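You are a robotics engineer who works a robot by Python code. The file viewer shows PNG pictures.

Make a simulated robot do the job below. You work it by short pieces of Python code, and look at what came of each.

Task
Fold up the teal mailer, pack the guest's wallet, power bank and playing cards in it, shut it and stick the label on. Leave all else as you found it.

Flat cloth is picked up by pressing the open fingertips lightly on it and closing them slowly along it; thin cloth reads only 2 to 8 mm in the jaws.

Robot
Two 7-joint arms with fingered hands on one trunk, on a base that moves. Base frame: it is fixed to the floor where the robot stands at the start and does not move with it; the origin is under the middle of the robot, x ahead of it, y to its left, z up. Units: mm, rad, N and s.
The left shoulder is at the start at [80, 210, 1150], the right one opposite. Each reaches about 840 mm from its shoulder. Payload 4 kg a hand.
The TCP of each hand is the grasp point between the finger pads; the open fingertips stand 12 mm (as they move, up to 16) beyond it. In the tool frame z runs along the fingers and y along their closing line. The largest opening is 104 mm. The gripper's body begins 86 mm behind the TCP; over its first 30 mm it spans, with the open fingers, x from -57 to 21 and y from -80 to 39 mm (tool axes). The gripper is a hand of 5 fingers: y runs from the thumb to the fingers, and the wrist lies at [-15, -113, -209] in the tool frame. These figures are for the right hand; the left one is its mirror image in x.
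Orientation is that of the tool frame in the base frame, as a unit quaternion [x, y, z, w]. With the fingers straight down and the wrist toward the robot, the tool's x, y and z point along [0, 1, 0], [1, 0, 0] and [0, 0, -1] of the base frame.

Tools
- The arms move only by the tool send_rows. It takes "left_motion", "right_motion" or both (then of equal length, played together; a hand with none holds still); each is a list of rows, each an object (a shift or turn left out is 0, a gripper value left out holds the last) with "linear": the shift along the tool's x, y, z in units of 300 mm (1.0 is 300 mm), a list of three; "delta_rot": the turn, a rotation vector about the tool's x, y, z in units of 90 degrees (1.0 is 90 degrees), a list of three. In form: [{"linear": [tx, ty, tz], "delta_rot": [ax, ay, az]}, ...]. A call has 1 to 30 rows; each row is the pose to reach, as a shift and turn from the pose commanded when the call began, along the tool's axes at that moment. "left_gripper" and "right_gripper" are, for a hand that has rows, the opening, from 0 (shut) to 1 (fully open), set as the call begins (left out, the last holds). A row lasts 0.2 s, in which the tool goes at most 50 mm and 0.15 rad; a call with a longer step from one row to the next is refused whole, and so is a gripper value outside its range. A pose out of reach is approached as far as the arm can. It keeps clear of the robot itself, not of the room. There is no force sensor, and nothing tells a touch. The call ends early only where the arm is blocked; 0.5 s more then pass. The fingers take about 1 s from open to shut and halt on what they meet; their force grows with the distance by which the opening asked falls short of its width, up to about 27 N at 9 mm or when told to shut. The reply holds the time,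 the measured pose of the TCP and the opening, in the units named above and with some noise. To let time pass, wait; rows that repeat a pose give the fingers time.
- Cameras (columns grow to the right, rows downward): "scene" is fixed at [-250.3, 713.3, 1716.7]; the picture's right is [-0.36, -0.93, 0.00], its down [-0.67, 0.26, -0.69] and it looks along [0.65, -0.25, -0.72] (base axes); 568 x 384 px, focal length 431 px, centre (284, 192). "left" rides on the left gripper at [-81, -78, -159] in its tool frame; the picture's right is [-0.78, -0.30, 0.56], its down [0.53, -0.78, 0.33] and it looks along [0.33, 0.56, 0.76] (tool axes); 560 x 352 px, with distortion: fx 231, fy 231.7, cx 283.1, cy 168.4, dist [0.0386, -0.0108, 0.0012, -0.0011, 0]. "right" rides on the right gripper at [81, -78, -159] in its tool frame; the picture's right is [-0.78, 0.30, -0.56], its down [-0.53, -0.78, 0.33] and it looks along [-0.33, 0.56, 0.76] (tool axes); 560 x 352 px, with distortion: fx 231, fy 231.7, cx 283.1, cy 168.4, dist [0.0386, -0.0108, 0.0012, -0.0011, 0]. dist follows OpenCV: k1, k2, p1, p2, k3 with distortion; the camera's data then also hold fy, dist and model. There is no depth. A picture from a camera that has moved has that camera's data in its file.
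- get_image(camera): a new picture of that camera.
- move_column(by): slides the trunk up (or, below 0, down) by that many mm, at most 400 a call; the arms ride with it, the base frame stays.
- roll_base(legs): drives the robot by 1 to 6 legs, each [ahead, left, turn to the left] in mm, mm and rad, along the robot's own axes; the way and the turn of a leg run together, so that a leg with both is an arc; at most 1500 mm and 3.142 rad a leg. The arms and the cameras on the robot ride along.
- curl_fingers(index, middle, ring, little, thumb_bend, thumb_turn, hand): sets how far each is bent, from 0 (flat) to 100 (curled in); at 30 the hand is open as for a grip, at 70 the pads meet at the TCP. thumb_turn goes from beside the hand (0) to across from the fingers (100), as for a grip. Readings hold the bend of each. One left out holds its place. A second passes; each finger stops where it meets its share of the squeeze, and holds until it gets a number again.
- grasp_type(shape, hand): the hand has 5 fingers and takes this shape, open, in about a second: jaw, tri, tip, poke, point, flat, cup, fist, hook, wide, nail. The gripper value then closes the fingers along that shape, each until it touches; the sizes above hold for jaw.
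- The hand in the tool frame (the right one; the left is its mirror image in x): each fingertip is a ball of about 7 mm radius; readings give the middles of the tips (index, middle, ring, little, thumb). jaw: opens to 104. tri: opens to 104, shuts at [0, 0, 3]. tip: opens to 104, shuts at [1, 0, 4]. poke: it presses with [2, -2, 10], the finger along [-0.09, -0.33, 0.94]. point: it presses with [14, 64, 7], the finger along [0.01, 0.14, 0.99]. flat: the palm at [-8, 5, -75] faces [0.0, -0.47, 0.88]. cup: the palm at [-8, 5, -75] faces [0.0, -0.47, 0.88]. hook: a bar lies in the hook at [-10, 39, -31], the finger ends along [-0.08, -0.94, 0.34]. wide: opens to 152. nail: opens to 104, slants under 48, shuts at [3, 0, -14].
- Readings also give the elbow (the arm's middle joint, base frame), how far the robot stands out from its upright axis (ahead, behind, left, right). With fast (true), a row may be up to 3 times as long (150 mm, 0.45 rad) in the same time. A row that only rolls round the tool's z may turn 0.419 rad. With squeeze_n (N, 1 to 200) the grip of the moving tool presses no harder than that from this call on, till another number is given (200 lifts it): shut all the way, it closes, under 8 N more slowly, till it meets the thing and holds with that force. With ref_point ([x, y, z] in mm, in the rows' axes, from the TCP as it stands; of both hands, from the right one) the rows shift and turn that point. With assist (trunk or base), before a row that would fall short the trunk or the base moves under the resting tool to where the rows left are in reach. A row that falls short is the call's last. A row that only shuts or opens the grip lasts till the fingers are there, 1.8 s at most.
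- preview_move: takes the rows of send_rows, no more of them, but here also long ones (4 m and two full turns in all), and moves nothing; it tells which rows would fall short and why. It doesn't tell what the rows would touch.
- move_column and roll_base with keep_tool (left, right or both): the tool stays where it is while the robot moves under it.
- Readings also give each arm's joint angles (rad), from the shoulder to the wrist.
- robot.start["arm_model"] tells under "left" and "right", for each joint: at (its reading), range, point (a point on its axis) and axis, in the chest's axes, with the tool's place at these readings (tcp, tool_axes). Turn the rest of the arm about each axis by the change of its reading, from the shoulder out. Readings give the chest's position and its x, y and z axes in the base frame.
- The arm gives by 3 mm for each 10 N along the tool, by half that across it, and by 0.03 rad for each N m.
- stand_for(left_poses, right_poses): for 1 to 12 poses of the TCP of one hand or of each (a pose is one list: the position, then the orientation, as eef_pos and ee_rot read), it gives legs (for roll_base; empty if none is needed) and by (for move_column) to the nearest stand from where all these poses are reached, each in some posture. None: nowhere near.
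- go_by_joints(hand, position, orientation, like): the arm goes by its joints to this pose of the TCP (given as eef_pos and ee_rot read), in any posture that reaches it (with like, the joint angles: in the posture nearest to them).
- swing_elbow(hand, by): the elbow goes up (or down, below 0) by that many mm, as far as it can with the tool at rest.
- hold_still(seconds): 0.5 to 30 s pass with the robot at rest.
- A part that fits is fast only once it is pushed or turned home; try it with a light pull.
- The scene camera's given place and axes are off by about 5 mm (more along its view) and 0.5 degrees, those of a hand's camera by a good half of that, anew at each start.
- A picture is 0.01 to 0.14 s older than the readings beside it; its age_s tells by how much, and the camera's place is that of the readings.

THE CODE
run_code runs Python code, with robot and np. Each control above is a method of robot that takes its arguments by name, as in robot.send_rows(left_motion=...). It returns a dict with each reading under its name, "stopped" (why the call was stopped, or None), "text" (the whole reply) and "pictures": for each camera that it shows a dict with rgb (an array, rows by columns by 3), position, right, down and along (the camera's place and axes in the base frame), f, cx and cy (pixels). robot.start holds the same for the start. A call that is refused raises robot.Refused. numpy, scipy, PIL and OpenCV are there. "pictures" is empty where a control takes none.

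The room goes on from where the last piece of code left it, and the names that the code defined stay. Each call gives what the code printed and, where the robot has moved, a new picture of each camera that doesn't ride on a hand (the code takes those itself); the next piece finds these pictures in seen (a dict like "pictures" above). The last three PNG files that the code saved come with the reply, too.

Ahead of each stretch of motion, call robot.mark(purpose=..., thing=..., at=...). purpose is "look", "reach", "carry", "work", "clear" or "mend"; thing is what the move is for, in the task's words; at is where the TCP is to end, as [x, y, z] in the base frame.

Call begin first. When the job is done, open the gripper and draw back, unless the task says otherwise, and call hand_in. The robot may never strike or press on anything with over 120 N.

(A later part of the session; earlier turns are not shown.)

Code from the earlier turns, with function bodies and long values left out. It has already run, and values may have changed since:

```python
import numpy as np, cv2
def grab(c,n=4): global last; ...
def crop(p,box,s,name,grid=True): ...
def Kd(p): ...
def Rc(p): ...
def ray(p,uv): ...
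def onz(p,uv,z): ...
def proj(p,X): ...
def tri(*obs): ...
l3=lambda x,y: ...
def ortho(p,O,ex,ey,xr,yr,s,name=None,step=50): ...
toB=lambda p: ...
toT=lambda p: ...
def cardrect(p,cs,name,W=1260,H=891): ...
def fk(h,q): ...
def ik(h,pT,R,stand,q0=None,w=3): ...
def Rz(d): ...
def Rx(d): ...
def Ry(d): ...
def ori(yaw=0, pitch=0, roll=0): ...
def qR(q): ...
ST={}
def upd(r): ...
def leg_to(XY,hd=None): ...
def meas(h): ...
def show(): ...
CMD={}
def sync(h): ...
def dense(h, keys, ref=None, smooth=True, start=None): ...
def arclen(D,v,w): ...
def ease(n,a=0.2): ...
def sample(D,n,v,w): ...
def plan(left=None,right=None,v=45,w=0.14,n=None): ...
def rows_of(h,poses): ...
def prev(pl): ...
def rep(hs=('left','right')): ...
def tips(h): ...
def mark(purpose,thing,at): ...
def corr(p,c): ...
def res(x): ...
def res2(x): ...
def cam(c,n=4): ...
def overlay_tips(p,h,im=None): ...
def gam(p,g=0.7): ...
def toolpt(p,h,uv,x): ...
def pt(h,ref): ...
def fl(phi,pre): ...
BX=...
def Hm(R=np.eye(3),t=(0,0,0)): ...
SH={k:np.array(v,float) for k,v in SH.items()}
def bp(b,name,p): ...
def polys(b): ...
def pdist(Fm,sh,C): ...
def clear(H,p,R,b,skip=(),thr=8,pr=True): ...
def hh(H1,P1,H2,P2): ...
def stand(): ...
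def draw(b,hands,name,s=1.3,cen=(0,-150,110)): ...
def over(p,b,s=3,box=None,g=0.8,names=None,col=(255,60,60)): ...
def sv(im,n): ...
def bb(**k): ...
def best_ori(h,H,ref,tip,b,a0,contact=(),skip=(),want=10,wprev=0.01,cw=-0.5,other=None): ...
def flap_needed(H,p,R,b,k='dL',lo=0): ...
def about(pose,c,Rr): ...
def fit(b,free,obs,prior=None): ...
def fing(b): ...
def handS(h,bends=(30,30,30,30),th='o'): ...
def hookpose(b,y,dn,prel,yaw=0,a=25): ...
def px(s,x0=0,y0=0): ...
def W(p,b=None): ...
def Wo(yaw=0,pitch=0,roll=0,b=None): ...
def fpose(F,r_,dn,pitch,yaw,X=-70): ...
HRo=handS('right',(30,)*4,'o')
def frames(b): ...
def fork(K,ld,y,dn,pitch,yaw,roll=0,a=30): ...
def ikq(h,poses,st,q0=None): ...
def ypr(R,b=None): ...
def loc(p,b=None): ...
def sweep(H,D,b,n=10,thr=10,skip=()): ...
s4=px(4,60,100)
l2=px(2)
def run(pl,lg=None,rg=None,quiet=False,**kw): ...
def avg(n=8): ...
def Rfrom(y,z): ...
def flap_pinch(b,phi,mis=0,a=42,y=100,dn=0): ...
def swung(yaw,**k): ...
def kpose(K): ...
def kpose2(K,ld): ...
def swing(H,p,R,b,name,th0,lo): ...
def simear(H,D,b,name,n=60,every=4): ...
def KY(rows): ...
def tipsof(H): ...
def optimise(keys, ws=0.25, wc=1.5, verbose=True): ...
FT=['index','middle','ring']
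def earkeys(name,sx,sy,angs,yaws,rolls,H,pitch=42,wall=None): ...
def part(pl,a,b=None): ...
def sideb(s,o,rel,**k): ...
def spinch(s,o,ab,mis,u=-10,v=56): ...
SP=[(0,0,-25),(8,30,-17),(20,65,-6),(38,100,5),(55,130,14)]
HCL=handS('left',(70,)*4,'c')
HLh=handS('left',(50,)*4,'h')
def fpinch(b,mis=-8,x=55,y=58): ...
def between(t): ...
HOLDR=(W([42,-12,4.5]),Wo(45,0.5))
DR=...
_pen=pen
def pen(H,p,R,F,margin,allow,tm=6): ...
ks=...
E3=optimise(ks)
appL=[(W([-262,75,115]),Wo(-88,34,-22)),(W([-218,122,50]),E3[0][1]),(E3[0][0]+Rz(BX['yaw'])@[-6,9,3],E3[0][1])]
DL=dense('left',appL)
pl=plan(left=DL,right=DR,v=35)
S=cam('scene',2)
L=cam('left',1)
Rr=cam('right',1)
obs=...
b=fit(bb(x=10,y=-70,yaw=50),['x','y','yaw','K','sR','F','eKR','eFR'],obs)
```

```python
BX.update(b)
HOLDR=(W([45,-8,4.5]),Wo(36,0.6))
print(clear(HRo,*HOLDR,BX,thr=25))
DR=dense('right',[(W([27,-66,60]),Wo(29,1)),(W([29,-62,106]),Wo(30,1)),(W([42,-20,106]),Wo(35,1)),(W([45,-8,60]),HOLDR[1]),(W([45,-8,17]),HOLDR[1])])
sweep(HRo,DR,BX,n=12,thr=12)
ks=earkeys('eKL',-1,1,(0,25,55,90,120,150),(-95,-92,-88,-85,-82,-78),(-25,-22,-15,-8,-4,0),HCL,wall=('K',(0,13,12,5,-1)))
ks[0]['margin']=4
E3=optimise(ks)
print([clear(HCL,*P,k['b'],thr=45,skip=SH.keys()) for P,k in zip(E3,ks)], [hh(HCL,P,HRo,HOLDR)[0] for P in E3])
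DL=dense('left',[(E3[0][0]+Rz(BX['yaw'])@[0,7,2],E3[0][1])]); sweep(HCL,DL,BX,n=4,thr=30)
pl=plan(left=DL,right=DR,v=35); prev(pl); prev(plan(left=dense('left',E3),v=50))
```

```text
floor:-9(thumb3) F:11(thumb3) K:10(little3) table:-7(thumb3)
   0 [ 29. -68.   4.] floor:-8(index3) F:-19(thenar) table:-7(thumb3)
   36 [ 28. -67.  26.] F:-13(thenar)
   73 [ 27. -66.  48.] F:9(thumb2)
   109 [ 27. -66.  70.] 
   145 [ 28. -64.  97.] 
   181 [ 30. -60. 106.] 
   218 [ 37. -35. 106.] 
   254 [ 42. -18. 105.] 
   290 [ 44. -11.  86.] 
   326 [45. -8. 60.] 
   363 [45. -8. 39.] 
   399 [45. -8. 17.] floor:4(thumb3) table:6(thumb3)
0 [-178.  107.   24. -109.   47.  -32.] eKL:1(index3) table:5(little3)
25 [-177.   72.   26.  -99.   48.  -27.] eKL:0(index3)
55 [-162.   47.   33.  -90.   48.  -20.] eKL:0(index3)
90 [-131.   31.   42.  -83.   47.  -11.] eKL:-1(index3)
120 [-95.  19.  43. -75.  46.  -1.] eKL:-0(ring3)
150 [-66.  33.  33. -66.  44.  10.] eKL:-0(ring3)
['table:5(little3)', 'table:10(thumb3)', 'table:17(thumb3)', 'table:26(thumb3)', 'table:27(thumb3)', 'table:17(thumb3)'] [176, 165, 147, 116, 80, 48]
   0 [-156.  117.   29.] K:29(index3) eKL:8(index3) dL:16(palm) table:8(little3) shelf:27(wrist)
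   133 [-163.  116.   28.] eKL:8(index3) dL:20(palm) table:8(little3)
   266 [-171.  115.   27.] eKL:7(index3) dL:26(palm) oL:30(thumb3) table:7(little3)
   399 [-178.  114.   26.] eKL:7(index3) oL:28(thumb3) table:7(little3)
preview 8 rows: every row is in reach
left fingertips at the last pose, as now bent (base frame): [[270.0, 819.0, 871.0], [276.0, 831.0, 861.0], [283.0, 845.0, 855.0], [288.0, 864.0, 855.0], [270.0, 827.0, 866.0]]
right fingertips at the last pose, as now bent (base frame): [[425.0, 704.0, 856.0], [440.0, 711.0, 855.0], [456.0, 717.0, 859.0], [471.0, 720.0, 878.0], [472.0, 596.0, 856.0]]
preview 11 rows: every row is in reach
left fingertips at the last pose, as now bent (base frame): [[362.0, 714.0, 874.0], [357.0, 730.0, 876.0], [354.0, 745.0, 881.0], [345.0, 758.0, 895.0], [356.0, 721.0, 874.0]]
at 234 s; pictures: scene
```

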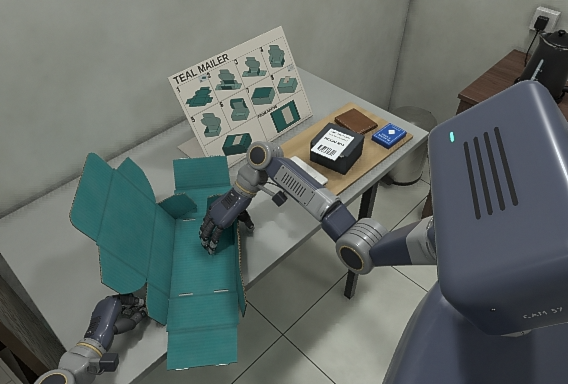

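```python
DR=dense('right',[(W([27,-68,60]),Wo(29,1)),(W([29,-64,108]),Wo(30,1)),(W([43,-14,108]),Wo(35,1))])
mark('mend','teal mailer',HOLDR[0])
run(plan(left=DL,right=DR,v=35))
S=cam('scene',1); sv(over(S,BX,4,(60,100,360,384)),'a.png')
```

```text
left at [-174.3 -130.7   27.3] err [1.4 0.6 1.6] rot err deg [ 0.1 -0.3  0.3] w 0.0 elb [-322.4 -506.5  100.5] q [0.85, 0.59, -0.75, 0.93, 1.93, -1.32, -1.16]
right at [ 63.6 -41.4 105.5] err [ 0.3 -0.  -2.5] rot err deg [ 0.  -0.2 -0.1] w 95.5 elb [ 207.4 -326.3  230.2] q [-0.06, 1.2, -0.02, 0.6, 0.67, -1.65, -1.32]
at 238 s; pictures: scene, a.png
```

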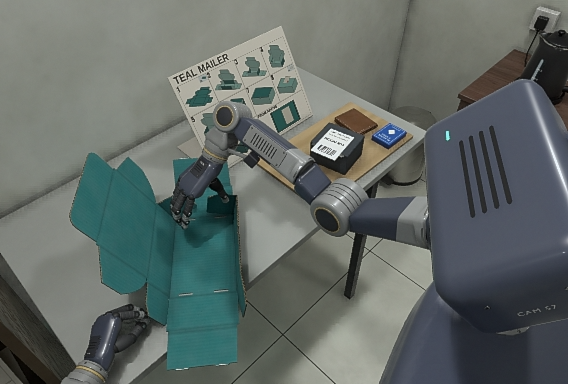

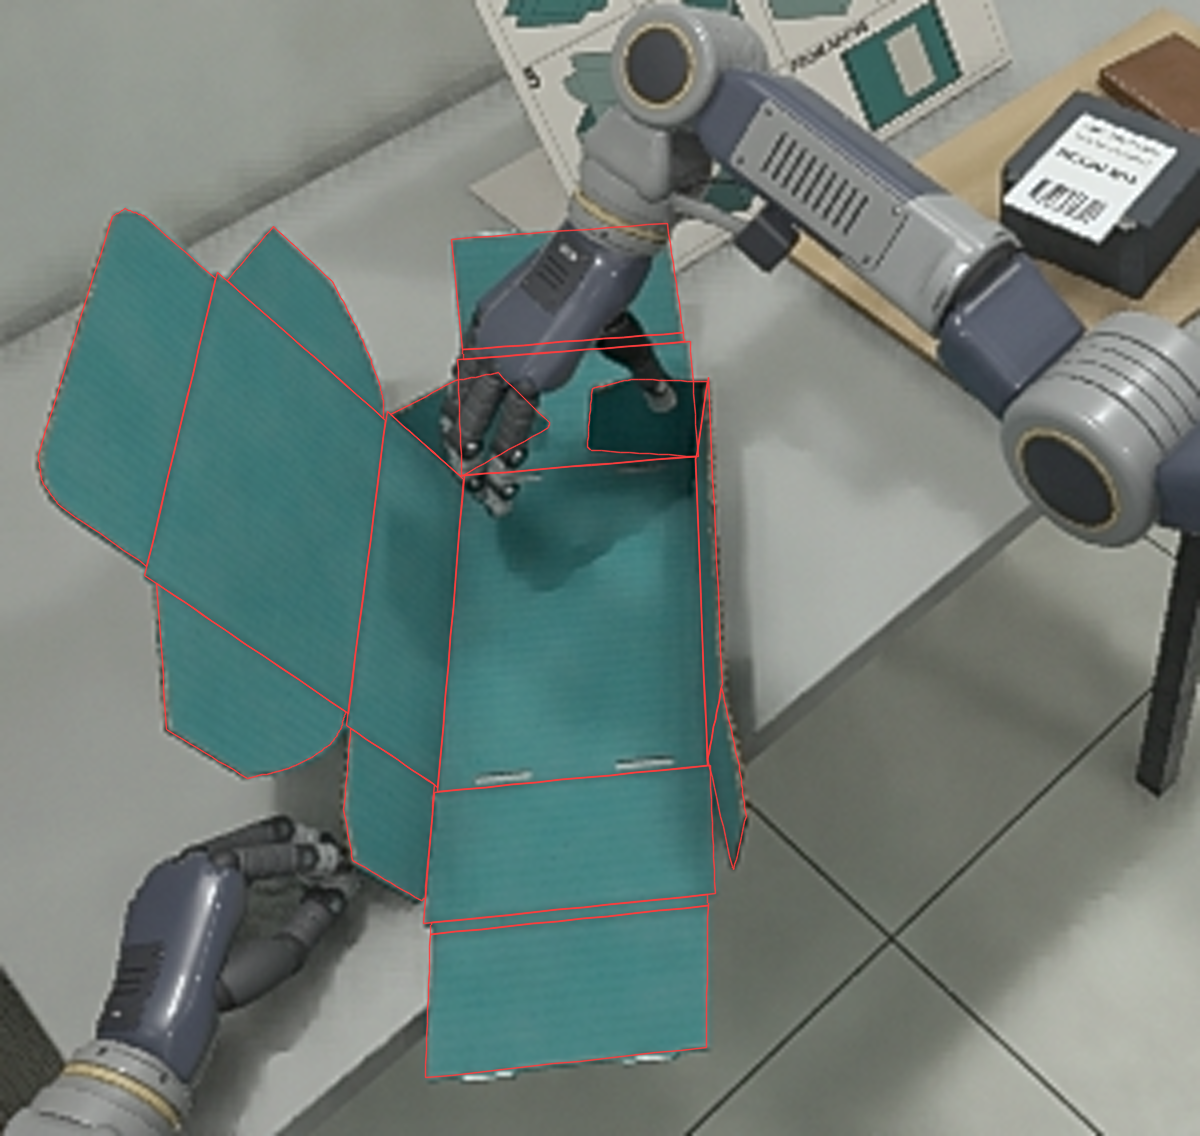

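```python
pl=plan(right=dense('right',[(W([45,-8,60]),HOLDR[1]),(W([45,-8,17]),HOLDR[1])]),v=35); pl['right']+=[(HOLDR[0]+[0,0,6],HOLDR[1]),HOLDR]
run(pl); tz=tips('right')[:,2]; print(loc(tips('right')),ST['right_bend'])
if tz[:2].min()<10.2 and tz[4]<9.8:
    mark('work','teal mailer',E3[-1][0])
    run(plan(left=dense('left',E3),v=22))
S=cam('scene',1); L=cam('left',1); Rr=cam('right',1)
b=bb(eKL=150,K=63)
sv(over(S,b,4,(60,100,360,384)),'a.png')
sv(over(Rr,b,2),'c.png')
```

```text
right at [ 56.9 -33.6  10.3] err [-3.   2.5  5.8] rot err deg [ 0.8  1.  -0.1] w 94.3 elb [ 204.2 -328.8  225. ] q [-0.07, 1.18, -0.0, 0.3, 0.68, -1.4, -1.53]
[[  4.9  40.    8.5]
 [ 18.9  48.1   9.8]
 [ 32.   61.   12.9]
 [ 46.9  67.1  31.7]
 [ 80.  -52.8   8.2]] [31.0, 31.0, 30.0, 31.0, 34.0, 97.0]
left at [-42.7 -94.7  32.1] err [-0.8  0.9 -0.5] rot err deg [ 0.  -0.4  0. ] w 0.0 elb [-216.7 -588.5   61.3] q [0.4, 0.11, -0.78, 1.58, -0.48, -0.27, 0.39]
at 247 s; pictures: scene, a.png, c.png
```

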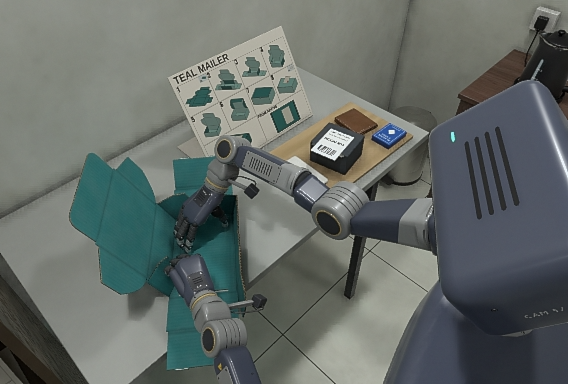

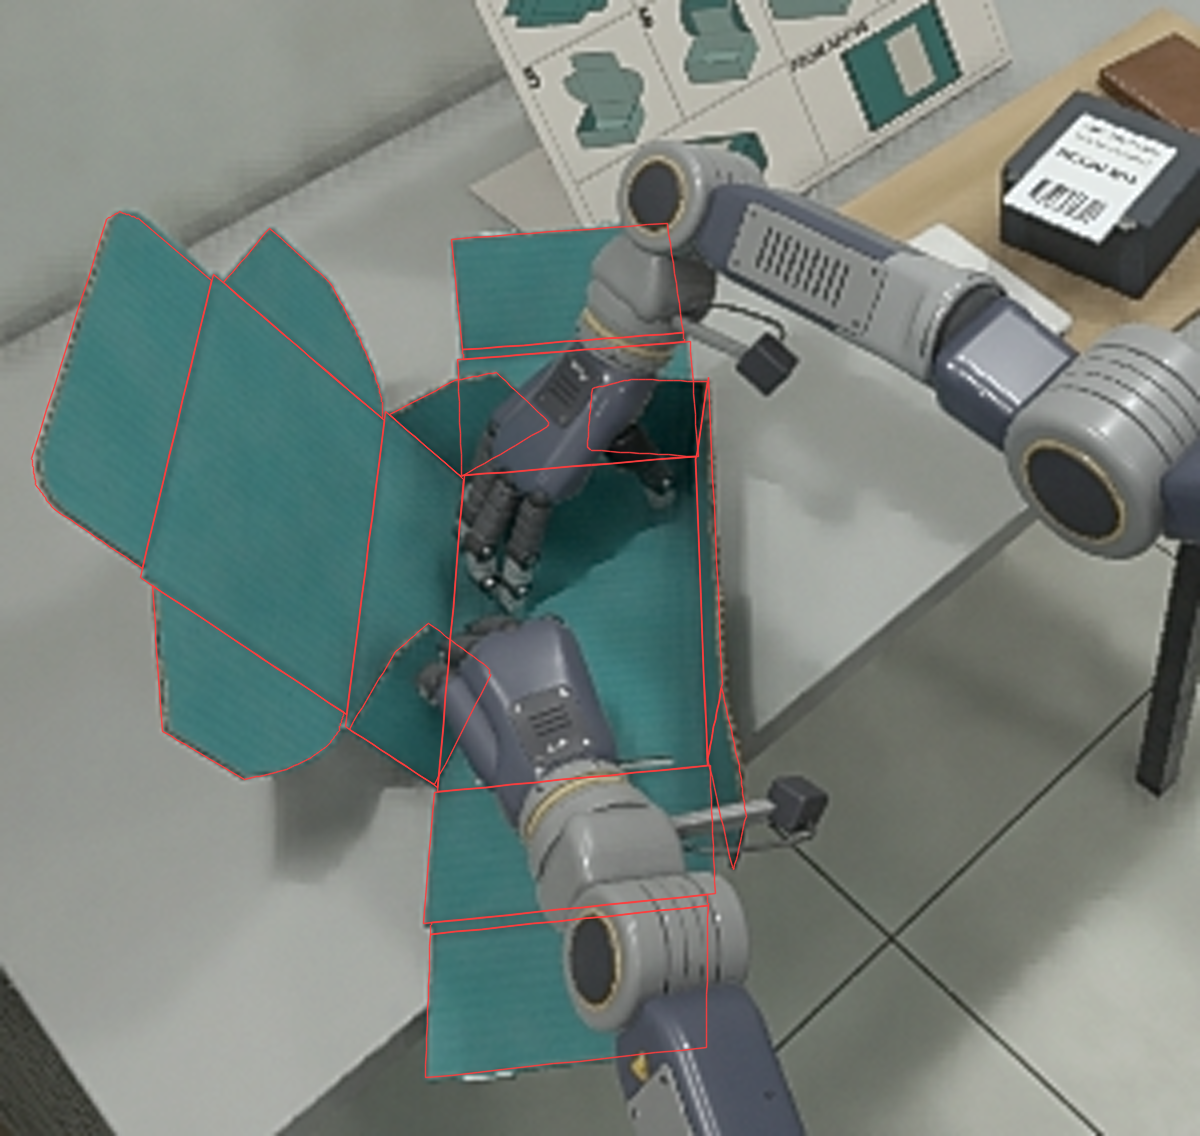

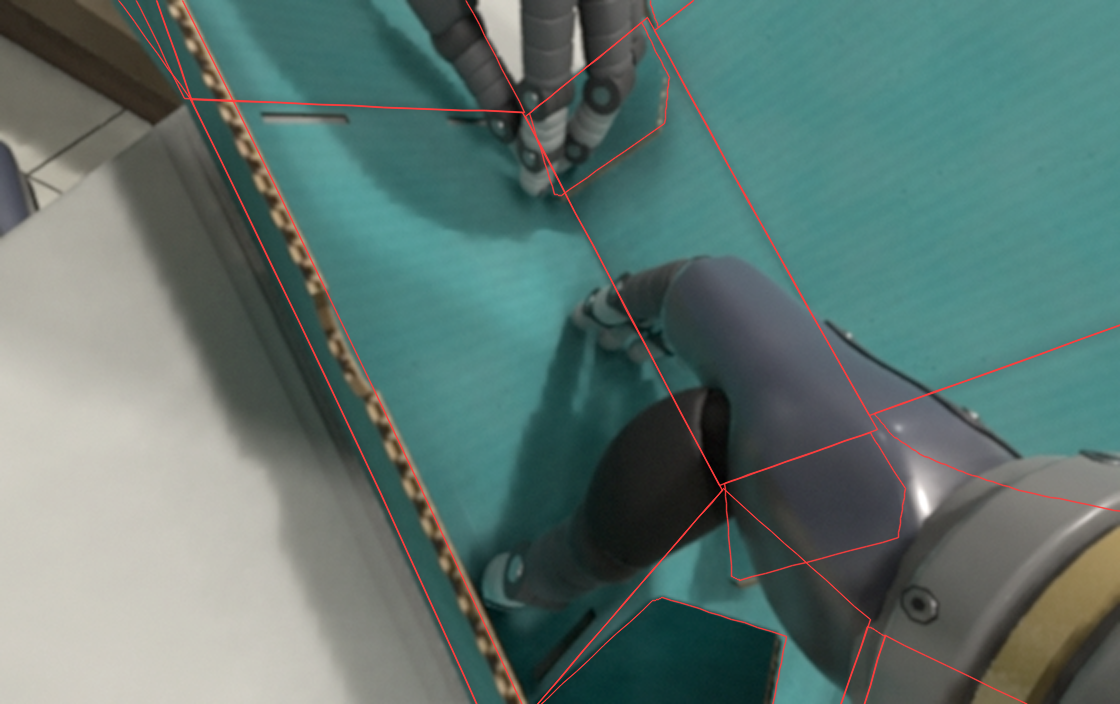

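```python
BX['eKL']=80
def MK(rows): return KY([(-r[0],r[1],r[2],-r[3],r[4],-r[5]) for r in rows])
ks=earkeys('eFL',-1,-1,(-9,20,55,90,120,150),(-103,-100,-96,-93,-92,-92),(12,10,6,3,0,0),HCL,pitch=45,wall=('F',(0,7,4,-2,-8)))
for k,v in zip(ks,(32,36,36,36,36,36)): k['wn']=np.array([0.5,0.25,0.15]); k['margin']=6; t=k['touch'][0]; k['touch']=[(t[0],t[1],FT+['little'],(t[3][0]*0.92,v),(0.4,0.4))]
E4=optimise(ks)
tr=[E3[4]]+MK([(140,18,42,84,46,0),(205,-25,42,94,45,-8),(224,-92,30,102,44,-18)])+[(E4[0][0]+Rz(BX['yaw'])@[-38,-16,6],E4[0][1]),(E4[0][0]+Rz(BX['yaw'])@[-6,-11,0],E4[0][1])]
D=dense('left',tr); sweep(HCL,D,BX,n=14,thr=10)
simear(HCL,dense('left',E4,start=tr[-1]),bb(F=81),'eFL',every=5)
prev(plan(left=dense('left',tr+E4),v=40))
```

```text
-9 [-167. -124.   -9. -102.   41.   38.] eFL:1(little3)
20 [-167. -101.    5.  -99.   46.   28.] eFL:0(little3)
55 [-154.  -74.   24.  -95.   49.   18.] eFL:0(little3) oL:6(thumb3)
90 [-131.  -39.   43.  -93.   48.    9.] eFL:-1(middle3)
120 [-104.  -32.   47.  -92.   46.    2.] eFL:-0(index3)
150 [-81. -50.  44. -92.  45.  -4.] eFL:-0(index3)
   0 [-66.  33.  33.] eKL:5(thenar)
   31 [-75.  28.  40.] eKL:3(thumb2)
   61 [-89.  21.  43.] eKL:-2(thumb2)
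   92 [-112.   19.   43.] eKL:-10(ring1)
   123 [-144.   16.   42.] eKL:2(index3)
   153 [-170.    0.   42.] 
   184 [-197.  -19.   42.] 
   215 [-217.  -43.   40.] 
   246 [-225.  -78.   34.] 
   276 [-222.  -99.   27.] 
   307 [-218. -115.   16.] 
   338 [-212. -129.    6.] 
   368 [-204. -140.   -3.] 
   399 [-173. -135.   -9.] 
   0 [-173. -135.   -9.] -9 free | 
   34 [-166. -120.   -8.] -4 little3 at [51. 31. -9.] | 
   68 [-167. -112.   -4.] 8 little3 at [50. 31. -9.] | 
   101 [-167. -105.    2.] 18 little3 at [52. 34. -9.] | 
   135 [-166.  -96.    9.] 30 little3 at [54. 36. -9.] | oL:4(thumb2) sL:8(thumb2)
   169 [-161.  -86.   16.] 43 little3 at [57. 39. -9.] | oL:-1(thumb3) sL:6(thumb2) iL:10(thumb2)
   203 [-155.  -75.   23.] 55 little3 at [62. 42. -9.] | oL:5(thumb3)
   237 [-147.  -60.   32.] 72 ring3 at [52. 35. -9.] | 
   271 [-136.  -44.   40.] 86 middle3 at [49. 36. -9.] | 
   304 [-123.  -35.   44.] 101 index3 at [41. 39. -9.] | 
   338 [-107.  -31.   47.] 119 index3 at [47. 41. -9.] | 
   372 [-94. -37.  46.] 136 index3 at [48. 41. -9.] | 
   399 [-81. -50.  44.] 157 index3 at [49. 41. -9.] | 
max 156.7510034051146
preview 19 rows: every row is in reach
left fingertips at the last pose, as now bent (base frame): [[321.0, 634.0, 886.0], [325.0, 652.0, 884.0], [329.0, 668.0, 886.0], [327.0, 686.0, 896.0], [319.0, 644.0, 886.0]]
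at 249 s; pictures: scene
```

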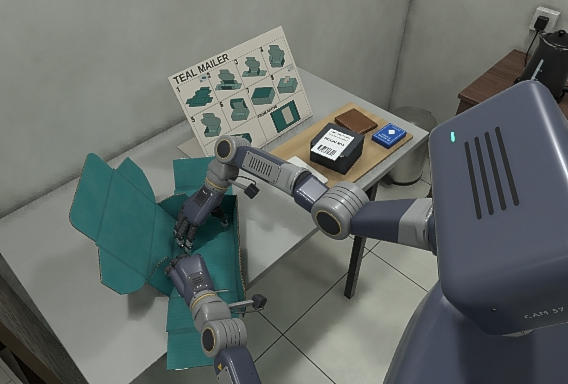

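```python
E4[1]=(E4[1][0]+[0,0,6],E4[1][1]); E4[2]=(E4[2][0]+[0,0,4],E4[2][1])
mark('reach','teal mailer',tr[-1][0]); run(plan(left=D,v=42))
mark('work','teal mailer',E4[-1][0]); run(plan(left=dense('left',E4),v=24))
S=cam('scene',1); Rr=cam('right',1)
b=bb(eFL=150,F=72)
sv(over(S,b,4,(60,100,360,384)),'a.png')
sv(over(Rr,b,2),'c.png')
```

```text
left at [  20.8 -286.4   -9. ] err [ 0.5 -1.6 -0.3] rot err deg [0.1 0.2 0.1] w 0.0 elb [-138.5 -755.3  108.6] q [0.41, -0.52, -0.47, 1.83, 1.33, -0.7, -2.39]
left at [  13.1 -161.2   45.9] err [ 0.8 -0.7  2.1] rot err deg [ 0.  -0.3  0.1] w 0.0 elb [-205. -608.   61.] q [0.4, 0.03, -0.58, 1.66, 1.17, -0.6, -1.09]
at 258 s; pictures: scene, a.png, c.png
```

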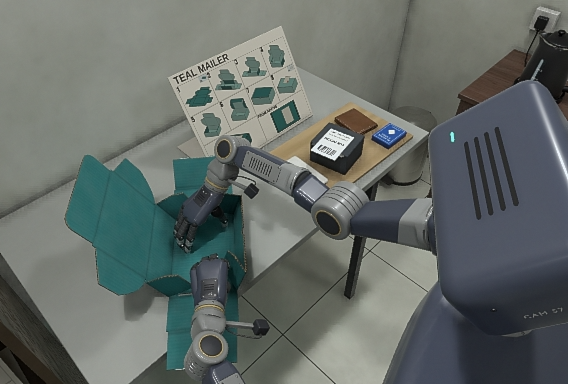

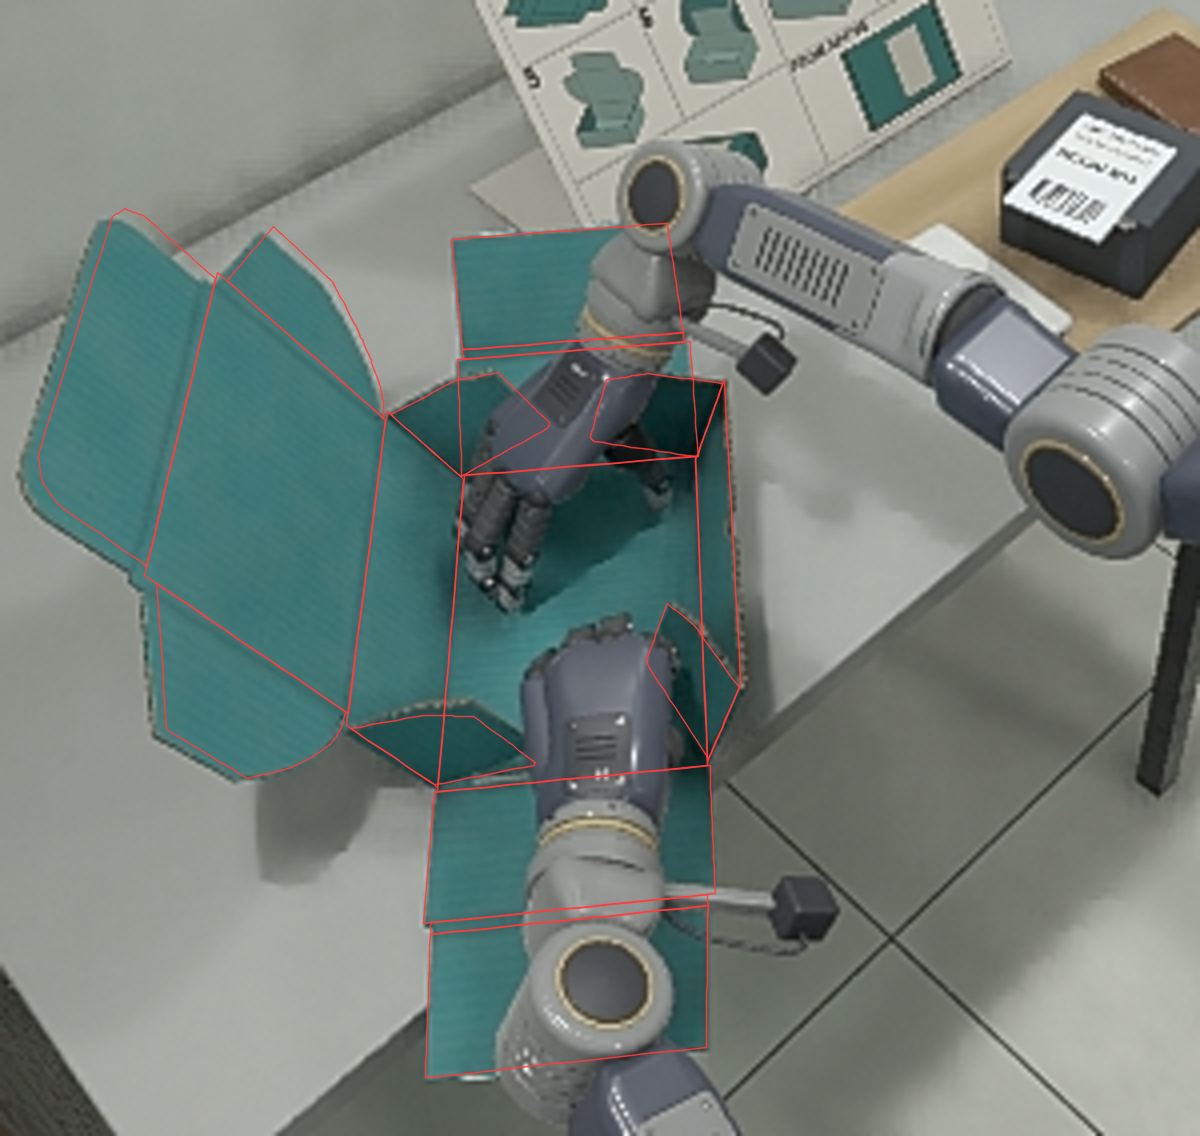

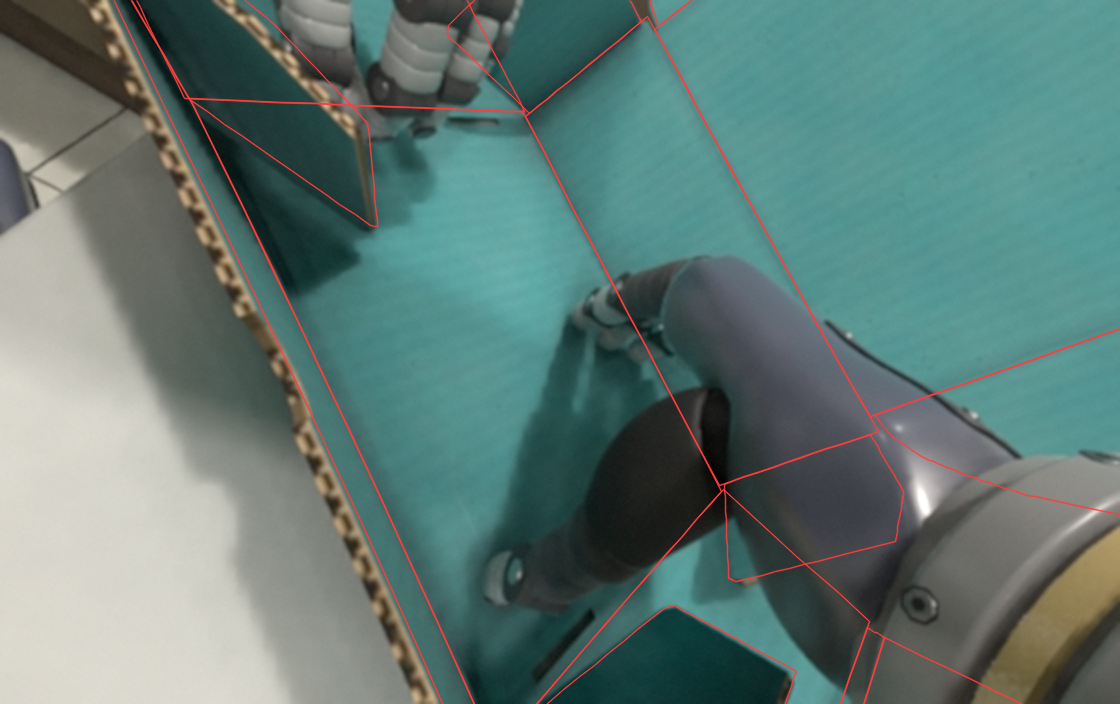

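```python
BX.update(F=71,eFL=87,eKL=88,K=61)
P0=spinch('L',*SP[0])[0]; print(loc(P0[0]))
ret=MK([(112,-35,45,90,45,0),(160,-28,46,90,46,0),(250,-14,52,90,54,0),(305,-10,34,90,62,0),(308,-10,6,90,65,0)])+[(W([-290,-10,0]),P0[1]),(W([-260,-10,0.5]),P0[1])]
D=dense('left',ret); sweep(HLh,(D[0][120:],D[1][120:]),BX,n=8,thr=15)
pl=plan(left=D,v=42)
prev(plan(left=dense('left',ret+[spinch('L',*k)[0] for k in SP[1:]]),v=45))
```

```text
[-260.   -10.     1.5]
   0 [-170.  -26.   46.] oL:13(thumb3)
   40 [-201.  -21.   49.] iL:15(thumb3)
   80 [-232.  -16.   51.] 
   120 [-263.  -13.   51.] 
   159 [-297.  -10.   41.] 
   199 [-307.  -10.   18.] 
   239 [-291.  -10.    0.] 
   279 [-260.  -10.    0.] 
preview 21 rows: every row is in reach
left fingertips at the last pose, as now bent (base frame): [[285.0, 686.0, 953.0], [290.0, 704.0, 954.0], [296.0, 718.0, 956.0], [308.0, 730.0, 966.0], [288.0, 694.0, 957.0]]
at 260 s; pictures: scene
```

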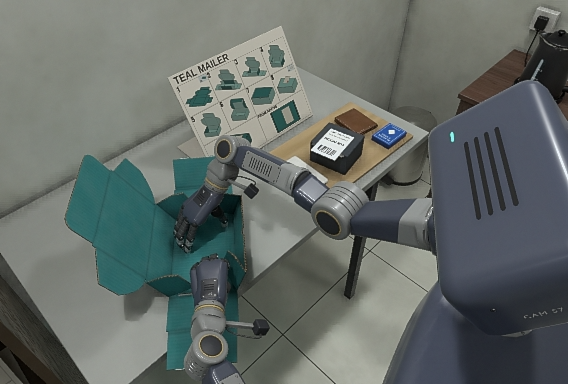

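```python
k=next(i for i,(p,R) in enumerate(pl['left']) if loc(p)[0]<-135)+1
mark('reach','teal mailer',P0[0])
run(part(pl,0,k),quiet=True); run(part(pl,k),lg=0.45)
S=cam('scene',2); L=cam('left',1); Rr=cam('right',2)
sv(over(S,BX,4,(60,100,360,384)),'a.png')
sv(over(L,BX,2),'b.png')
sv(over(Rr,BX,2),'c.png')
```

```text
left at [-129.4 -270.5    0.5] err [2.5 2.7 0. ] rot err deg [-0.1 -0.1  0.1] w 45.9 elb [-126.1 -682.2   78.8] q [0.73, -0.3, -0.12, 1.49, 1.84, -1.4, -2.0]
at 267 s; pictures: scene, a.png, b.png, c.png
```

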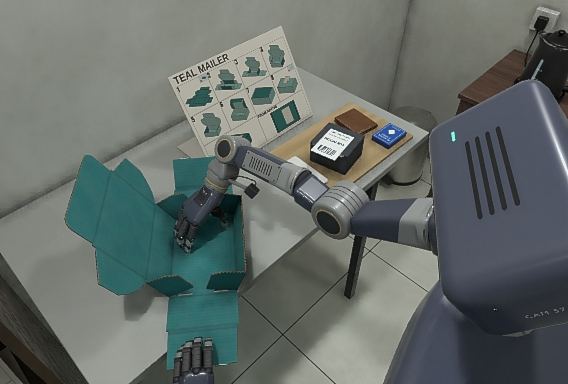

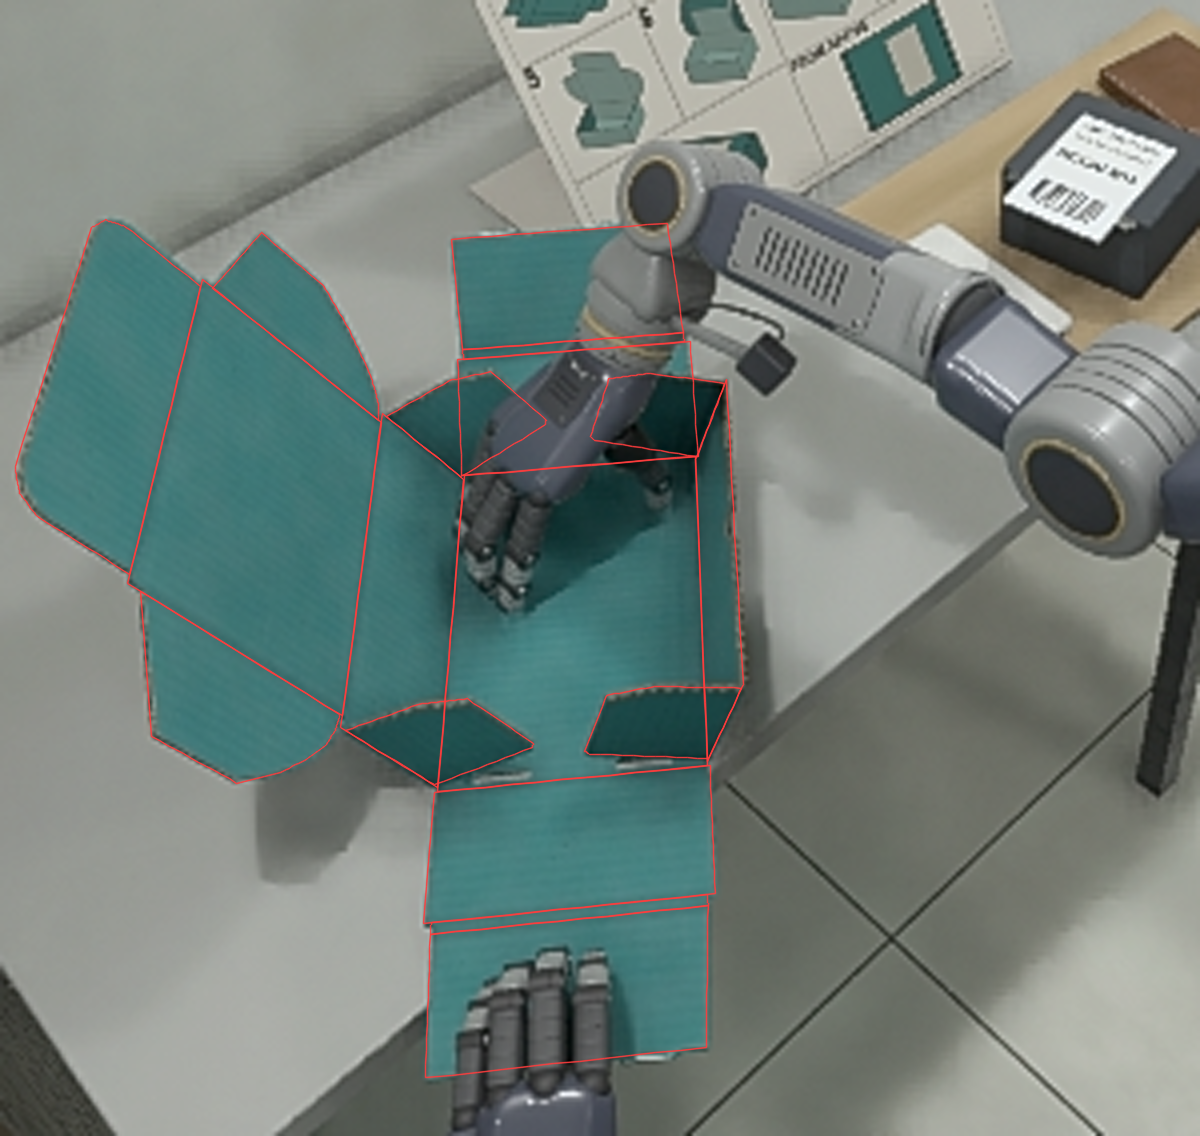

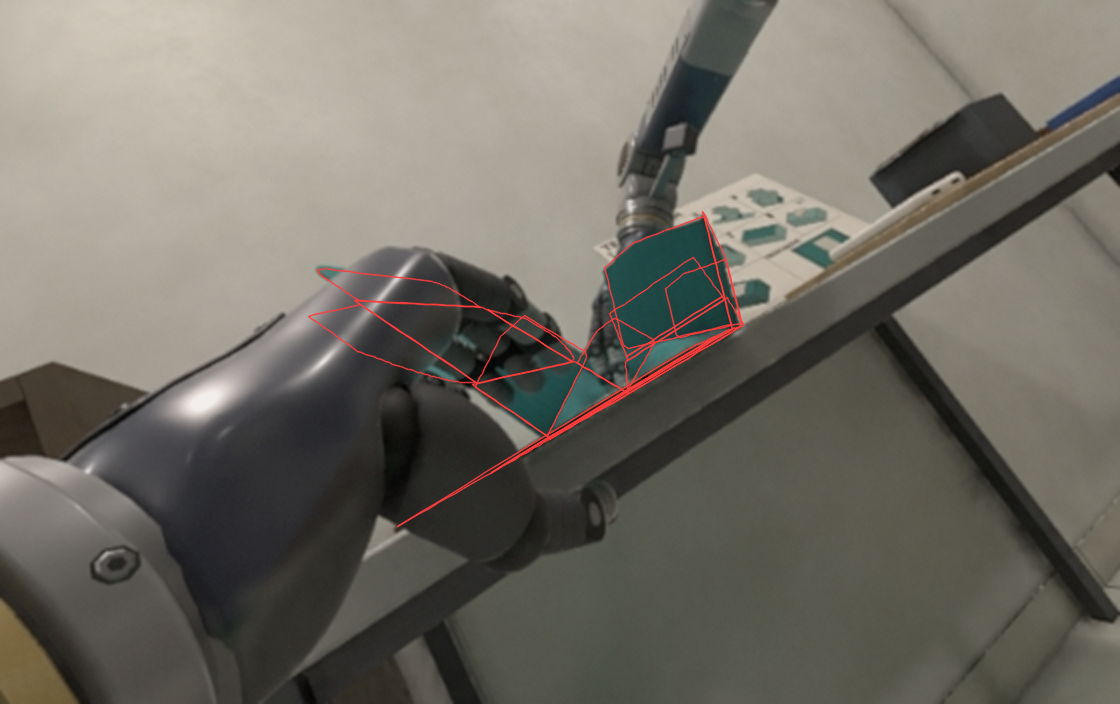

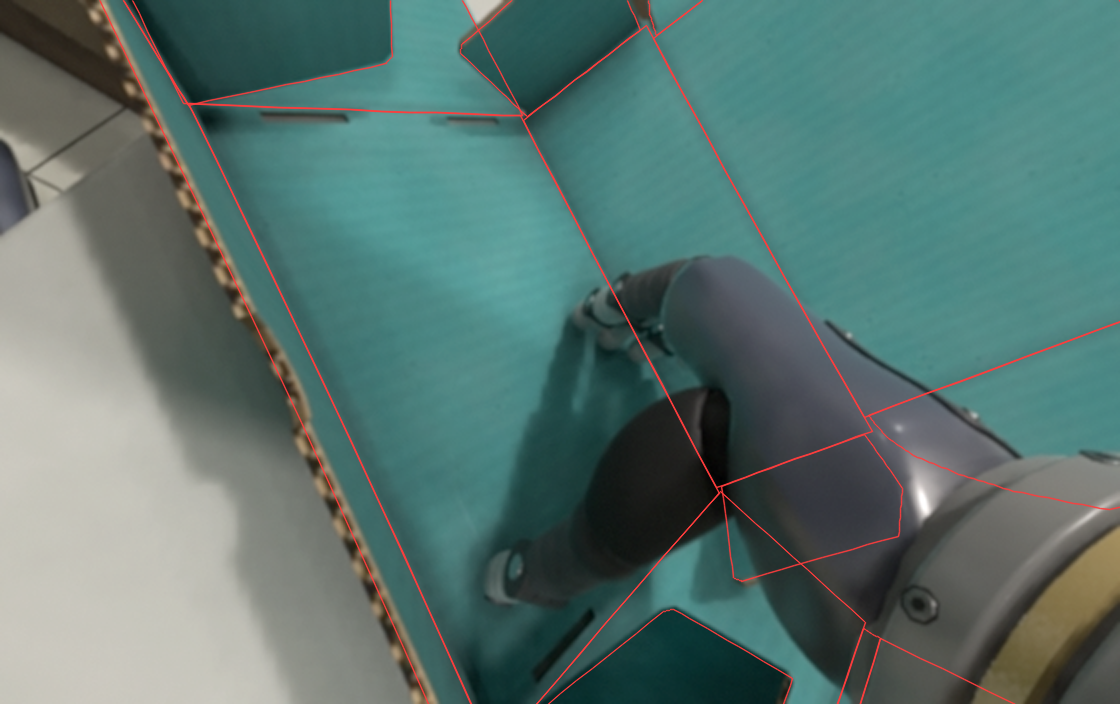

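```python
def grip(h,val,**kw):
    r=run({h:[CMD[h]]},quiet=True,**{('lg' if h=='left' else 'rg'):val},**kw); print(h,'width',ST[h+'_width'],ST[h+'_bend']); return r
SPL=[(0,0,-25),(8,30,-17),(20,65,-6),(40,102,5),(60,136,14)]
keys=[spinch('L',*k,v=54.5)[0] for k in SPL]
print([hh(HCL,P,HRo,HOLDR) for P in keys[-2:]])
mark('work','teal mailer',keys[-1][0])
grip('left',0.0)
if ST['left_width']<8: run(plan(left=dense('left',keys[1:]),v=22))
S=cam('scene',1); L=cam('left',1); Rr=cam('right',1)
b=spinch('L',*SPL[-1])[1]
sv(over(S,b,4,(60,100,360,384)),'a.png')
sv(over(L,b,2),'b.png')
sv(over(Rr,b,2),'c.png')
```

```text
[(151, np.str_('middle1'), np.str_('palm')), (87, np.str_('palm'), np.str_('palm'))]
left width 3.2 [69.0, 68.0, 70.0, 71.0, 68.0, 100.0]
left at [ -40.9 -161.9  118.7] err [-0.6 -0.3  4.7] rot err deg [-0.1 -0.  -0.2] w 0.1 elb [-190.5 -345.9  192.1] q [-0.07, 1.05, -0.5, 1.14, 0.51, -1.99, -0.1]
at 275 s; pictures: scene, a.png, b.png, c.png
```

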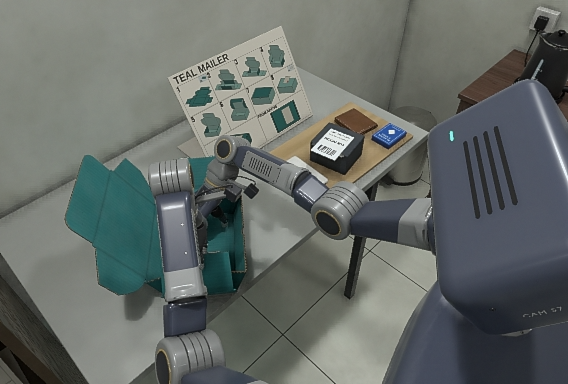

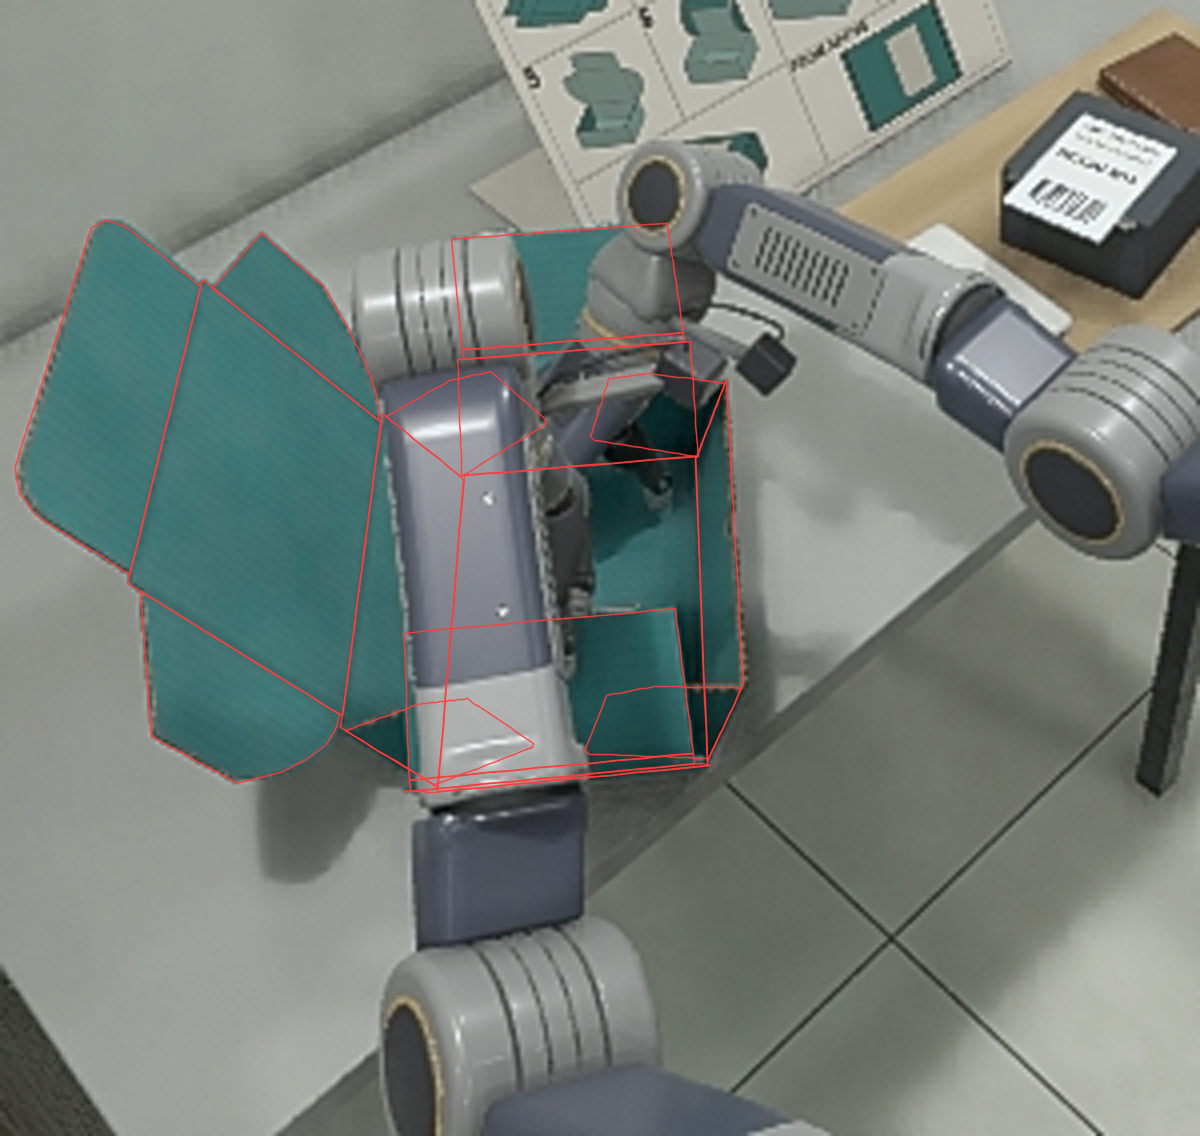

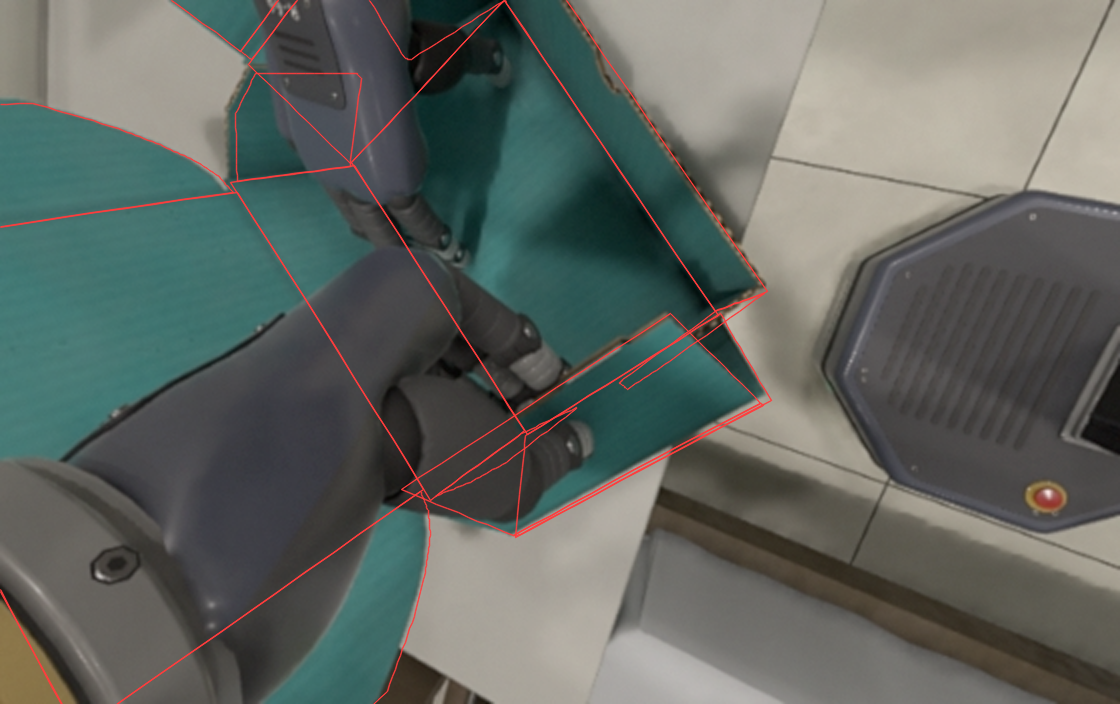

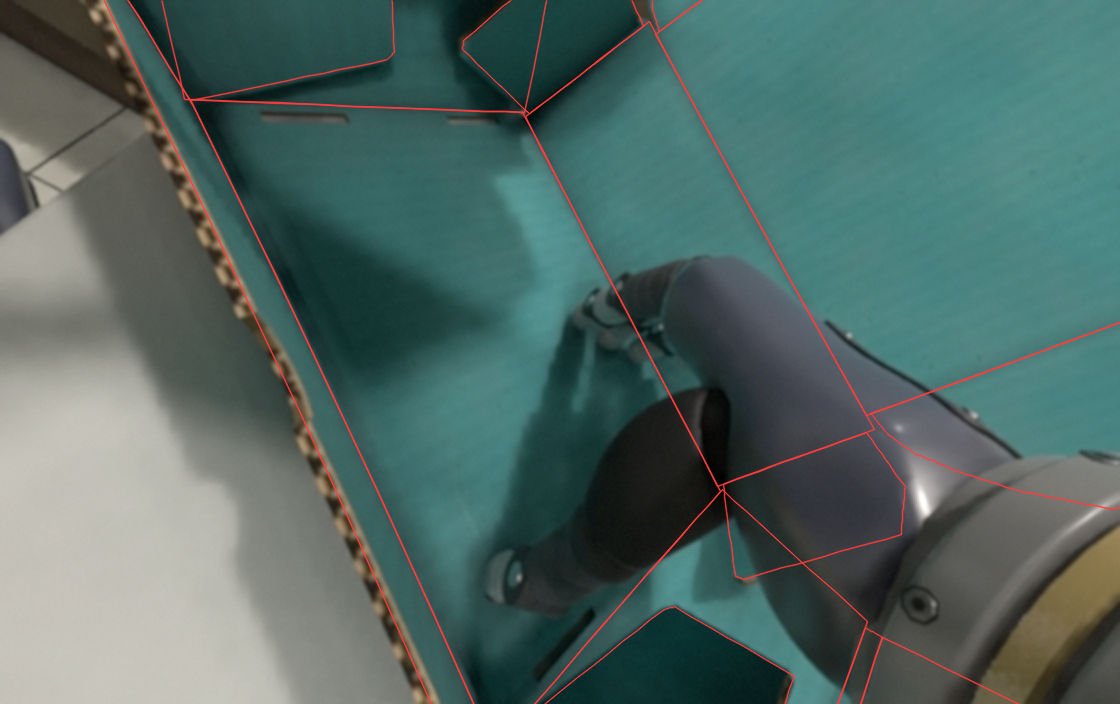

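```python
BX.update({k:b[k] for k in('oL','sL','iL')})
PLp=CMD['left']
PRE=(W([100,0,128]),Wo(-22,2))
DR=dense('right',[(W([46,-8,60]),Wo(35,1)),(W([58,-8,118]),Wo(22,1)),PRE])
sweep(HRo,DR,BX,n=10,thr=15)
print([hh(HRo,(DR[0][i],DR[1][i]),HCL,PLp) for i in (100,200,300,399)])
pl=plan(right=DR,v=40); prev(pl)
```

```text
0 [45. -8.  4.] floor:-9(thumb3) F:11(thumb3) K:11(little3) table:-7(thumb3)
   44 [46. -8. 44.] 
   89 [49. -8. 85.] 
   133 [ 57.  -8. 117.] 
   177 [ 64.  -7. 121.] 
   222 [ 71.  -7. 124.] 
   266 [ 78.  -5. 126.] 
   310 [ 85.  -4. 127.] 
   355 [ 93.  -2. 128.] 
   399 [100.  -0. 128.] 
[(56, np.str_('index1'), np.str_('palm')), (53, np.str_('camera'), np.str_('camera')), (40, np.str_('camera'), np.str_('camera')), (33, np.str_('camera'), np.str_('wrist'))]
preview 10 rows: every row is in reach
right fingertips at the last pose, as now bent (base frame): [[537.0, 695.0, 968.0], [551.0, 685.0, 967.0], [565.0, 676.0, 971.0], [574.0, 664.0, 990.0], [471.0, 600.0, 966.0]]
at 277 s; pictures: scene
```

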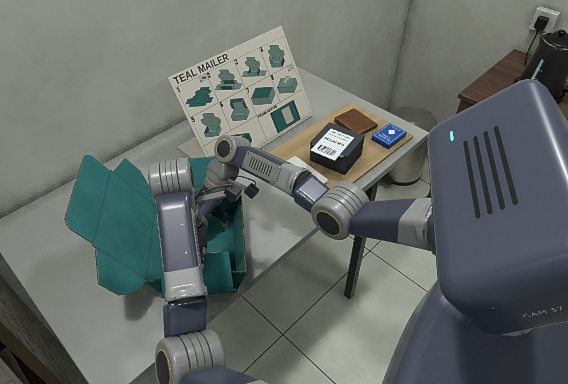

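```python
print(loc(CMD['left'][0]))
mark('reach','teal mailer',W([-285,-10,120]))
grip('left',1.0)
ks=MK([(120,-10,132,90,-27,0),(146,-10,166,90,-9,0)])
run(plan(left=dense('left',ks),v=36),quiet=True)
DL=dense('left',MK([(215,-10,168,90,16,0),(290,-10,120,90,36,0)]))
pl=plan(left=DL,right=DR,v=40); prev(pl)
run(pl)
r=upd(robot.curl_fingers(index=16,middle=16,ring=16,little=16,thumb_bend=0,thumb_turn=100,hand='right'))
print(ST['right_fingertips'],ST['right_bend'])
BX.update(sideb('L',33,32))
S=cam('scene',2); L=cam('left',2); Rr=cam('right',2)
sv(over(S,BX,4,(60,100,360,384)),'a.png')
sv(over(L,BX,2),'b.png')
sv(over(Rr,BX,2),'c.png')
```

```text
[-115.6  -10.   114. ]
left width 96.0 [31.0, 30.0, 30.0, 30.0, 34.0, 97.0]
preview 10 rows: every row is in reach
left fingertips at the last pose, as now bent (base frame): [[173.0, 717.0, 993.0], [179.0, 733.0, 993.0], [181.0, 749.0, 996.0], [173.0, 768.0, 1011.0], [82.0, 748.0, 926.0]]
right fingertips at the last pose, as now bent (base frame): [[537.0, 695.0, 968.0], [551.0, 685.0, 967.0], [565.0, 676.0, 971.0], [574.0, 664.0, 990.0], [472.0, 599.0, 966.0]]
left at [-149.6 -296.4  120. ] err [ 1.3 -0.  -0. ] rot err deg [-0.4 -0.1  0.1] w 96.9 elb [-149.2 -666.8   72.1] q [0.63, -0.21, -0.03, 2.25, 1.17, -1.48, -1.03]
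right at [ 89.   12.3 126.7] err [ 0.4  0.7 -1.3] rot err deg [-0.1 -0.   0.2] w 95.9 elb [ 194.8 -350.5  190. ] q [-0.11, 1.04, -0.01, 0.96, 0.25, -1.36, -0.35]
[[7.6, 76.5, -5.3], [-10.7, 83.3, -2.6], [-30.5, 79.1, -8.4], [-47.6, 66.6, -26.7], [1.6, -78.0, -5.6]] [17.0, 16.0, 16.0, 16.0, 4.0, 94.0]
at 290 s; pictures: scene, a.png, b.png, c.png
```

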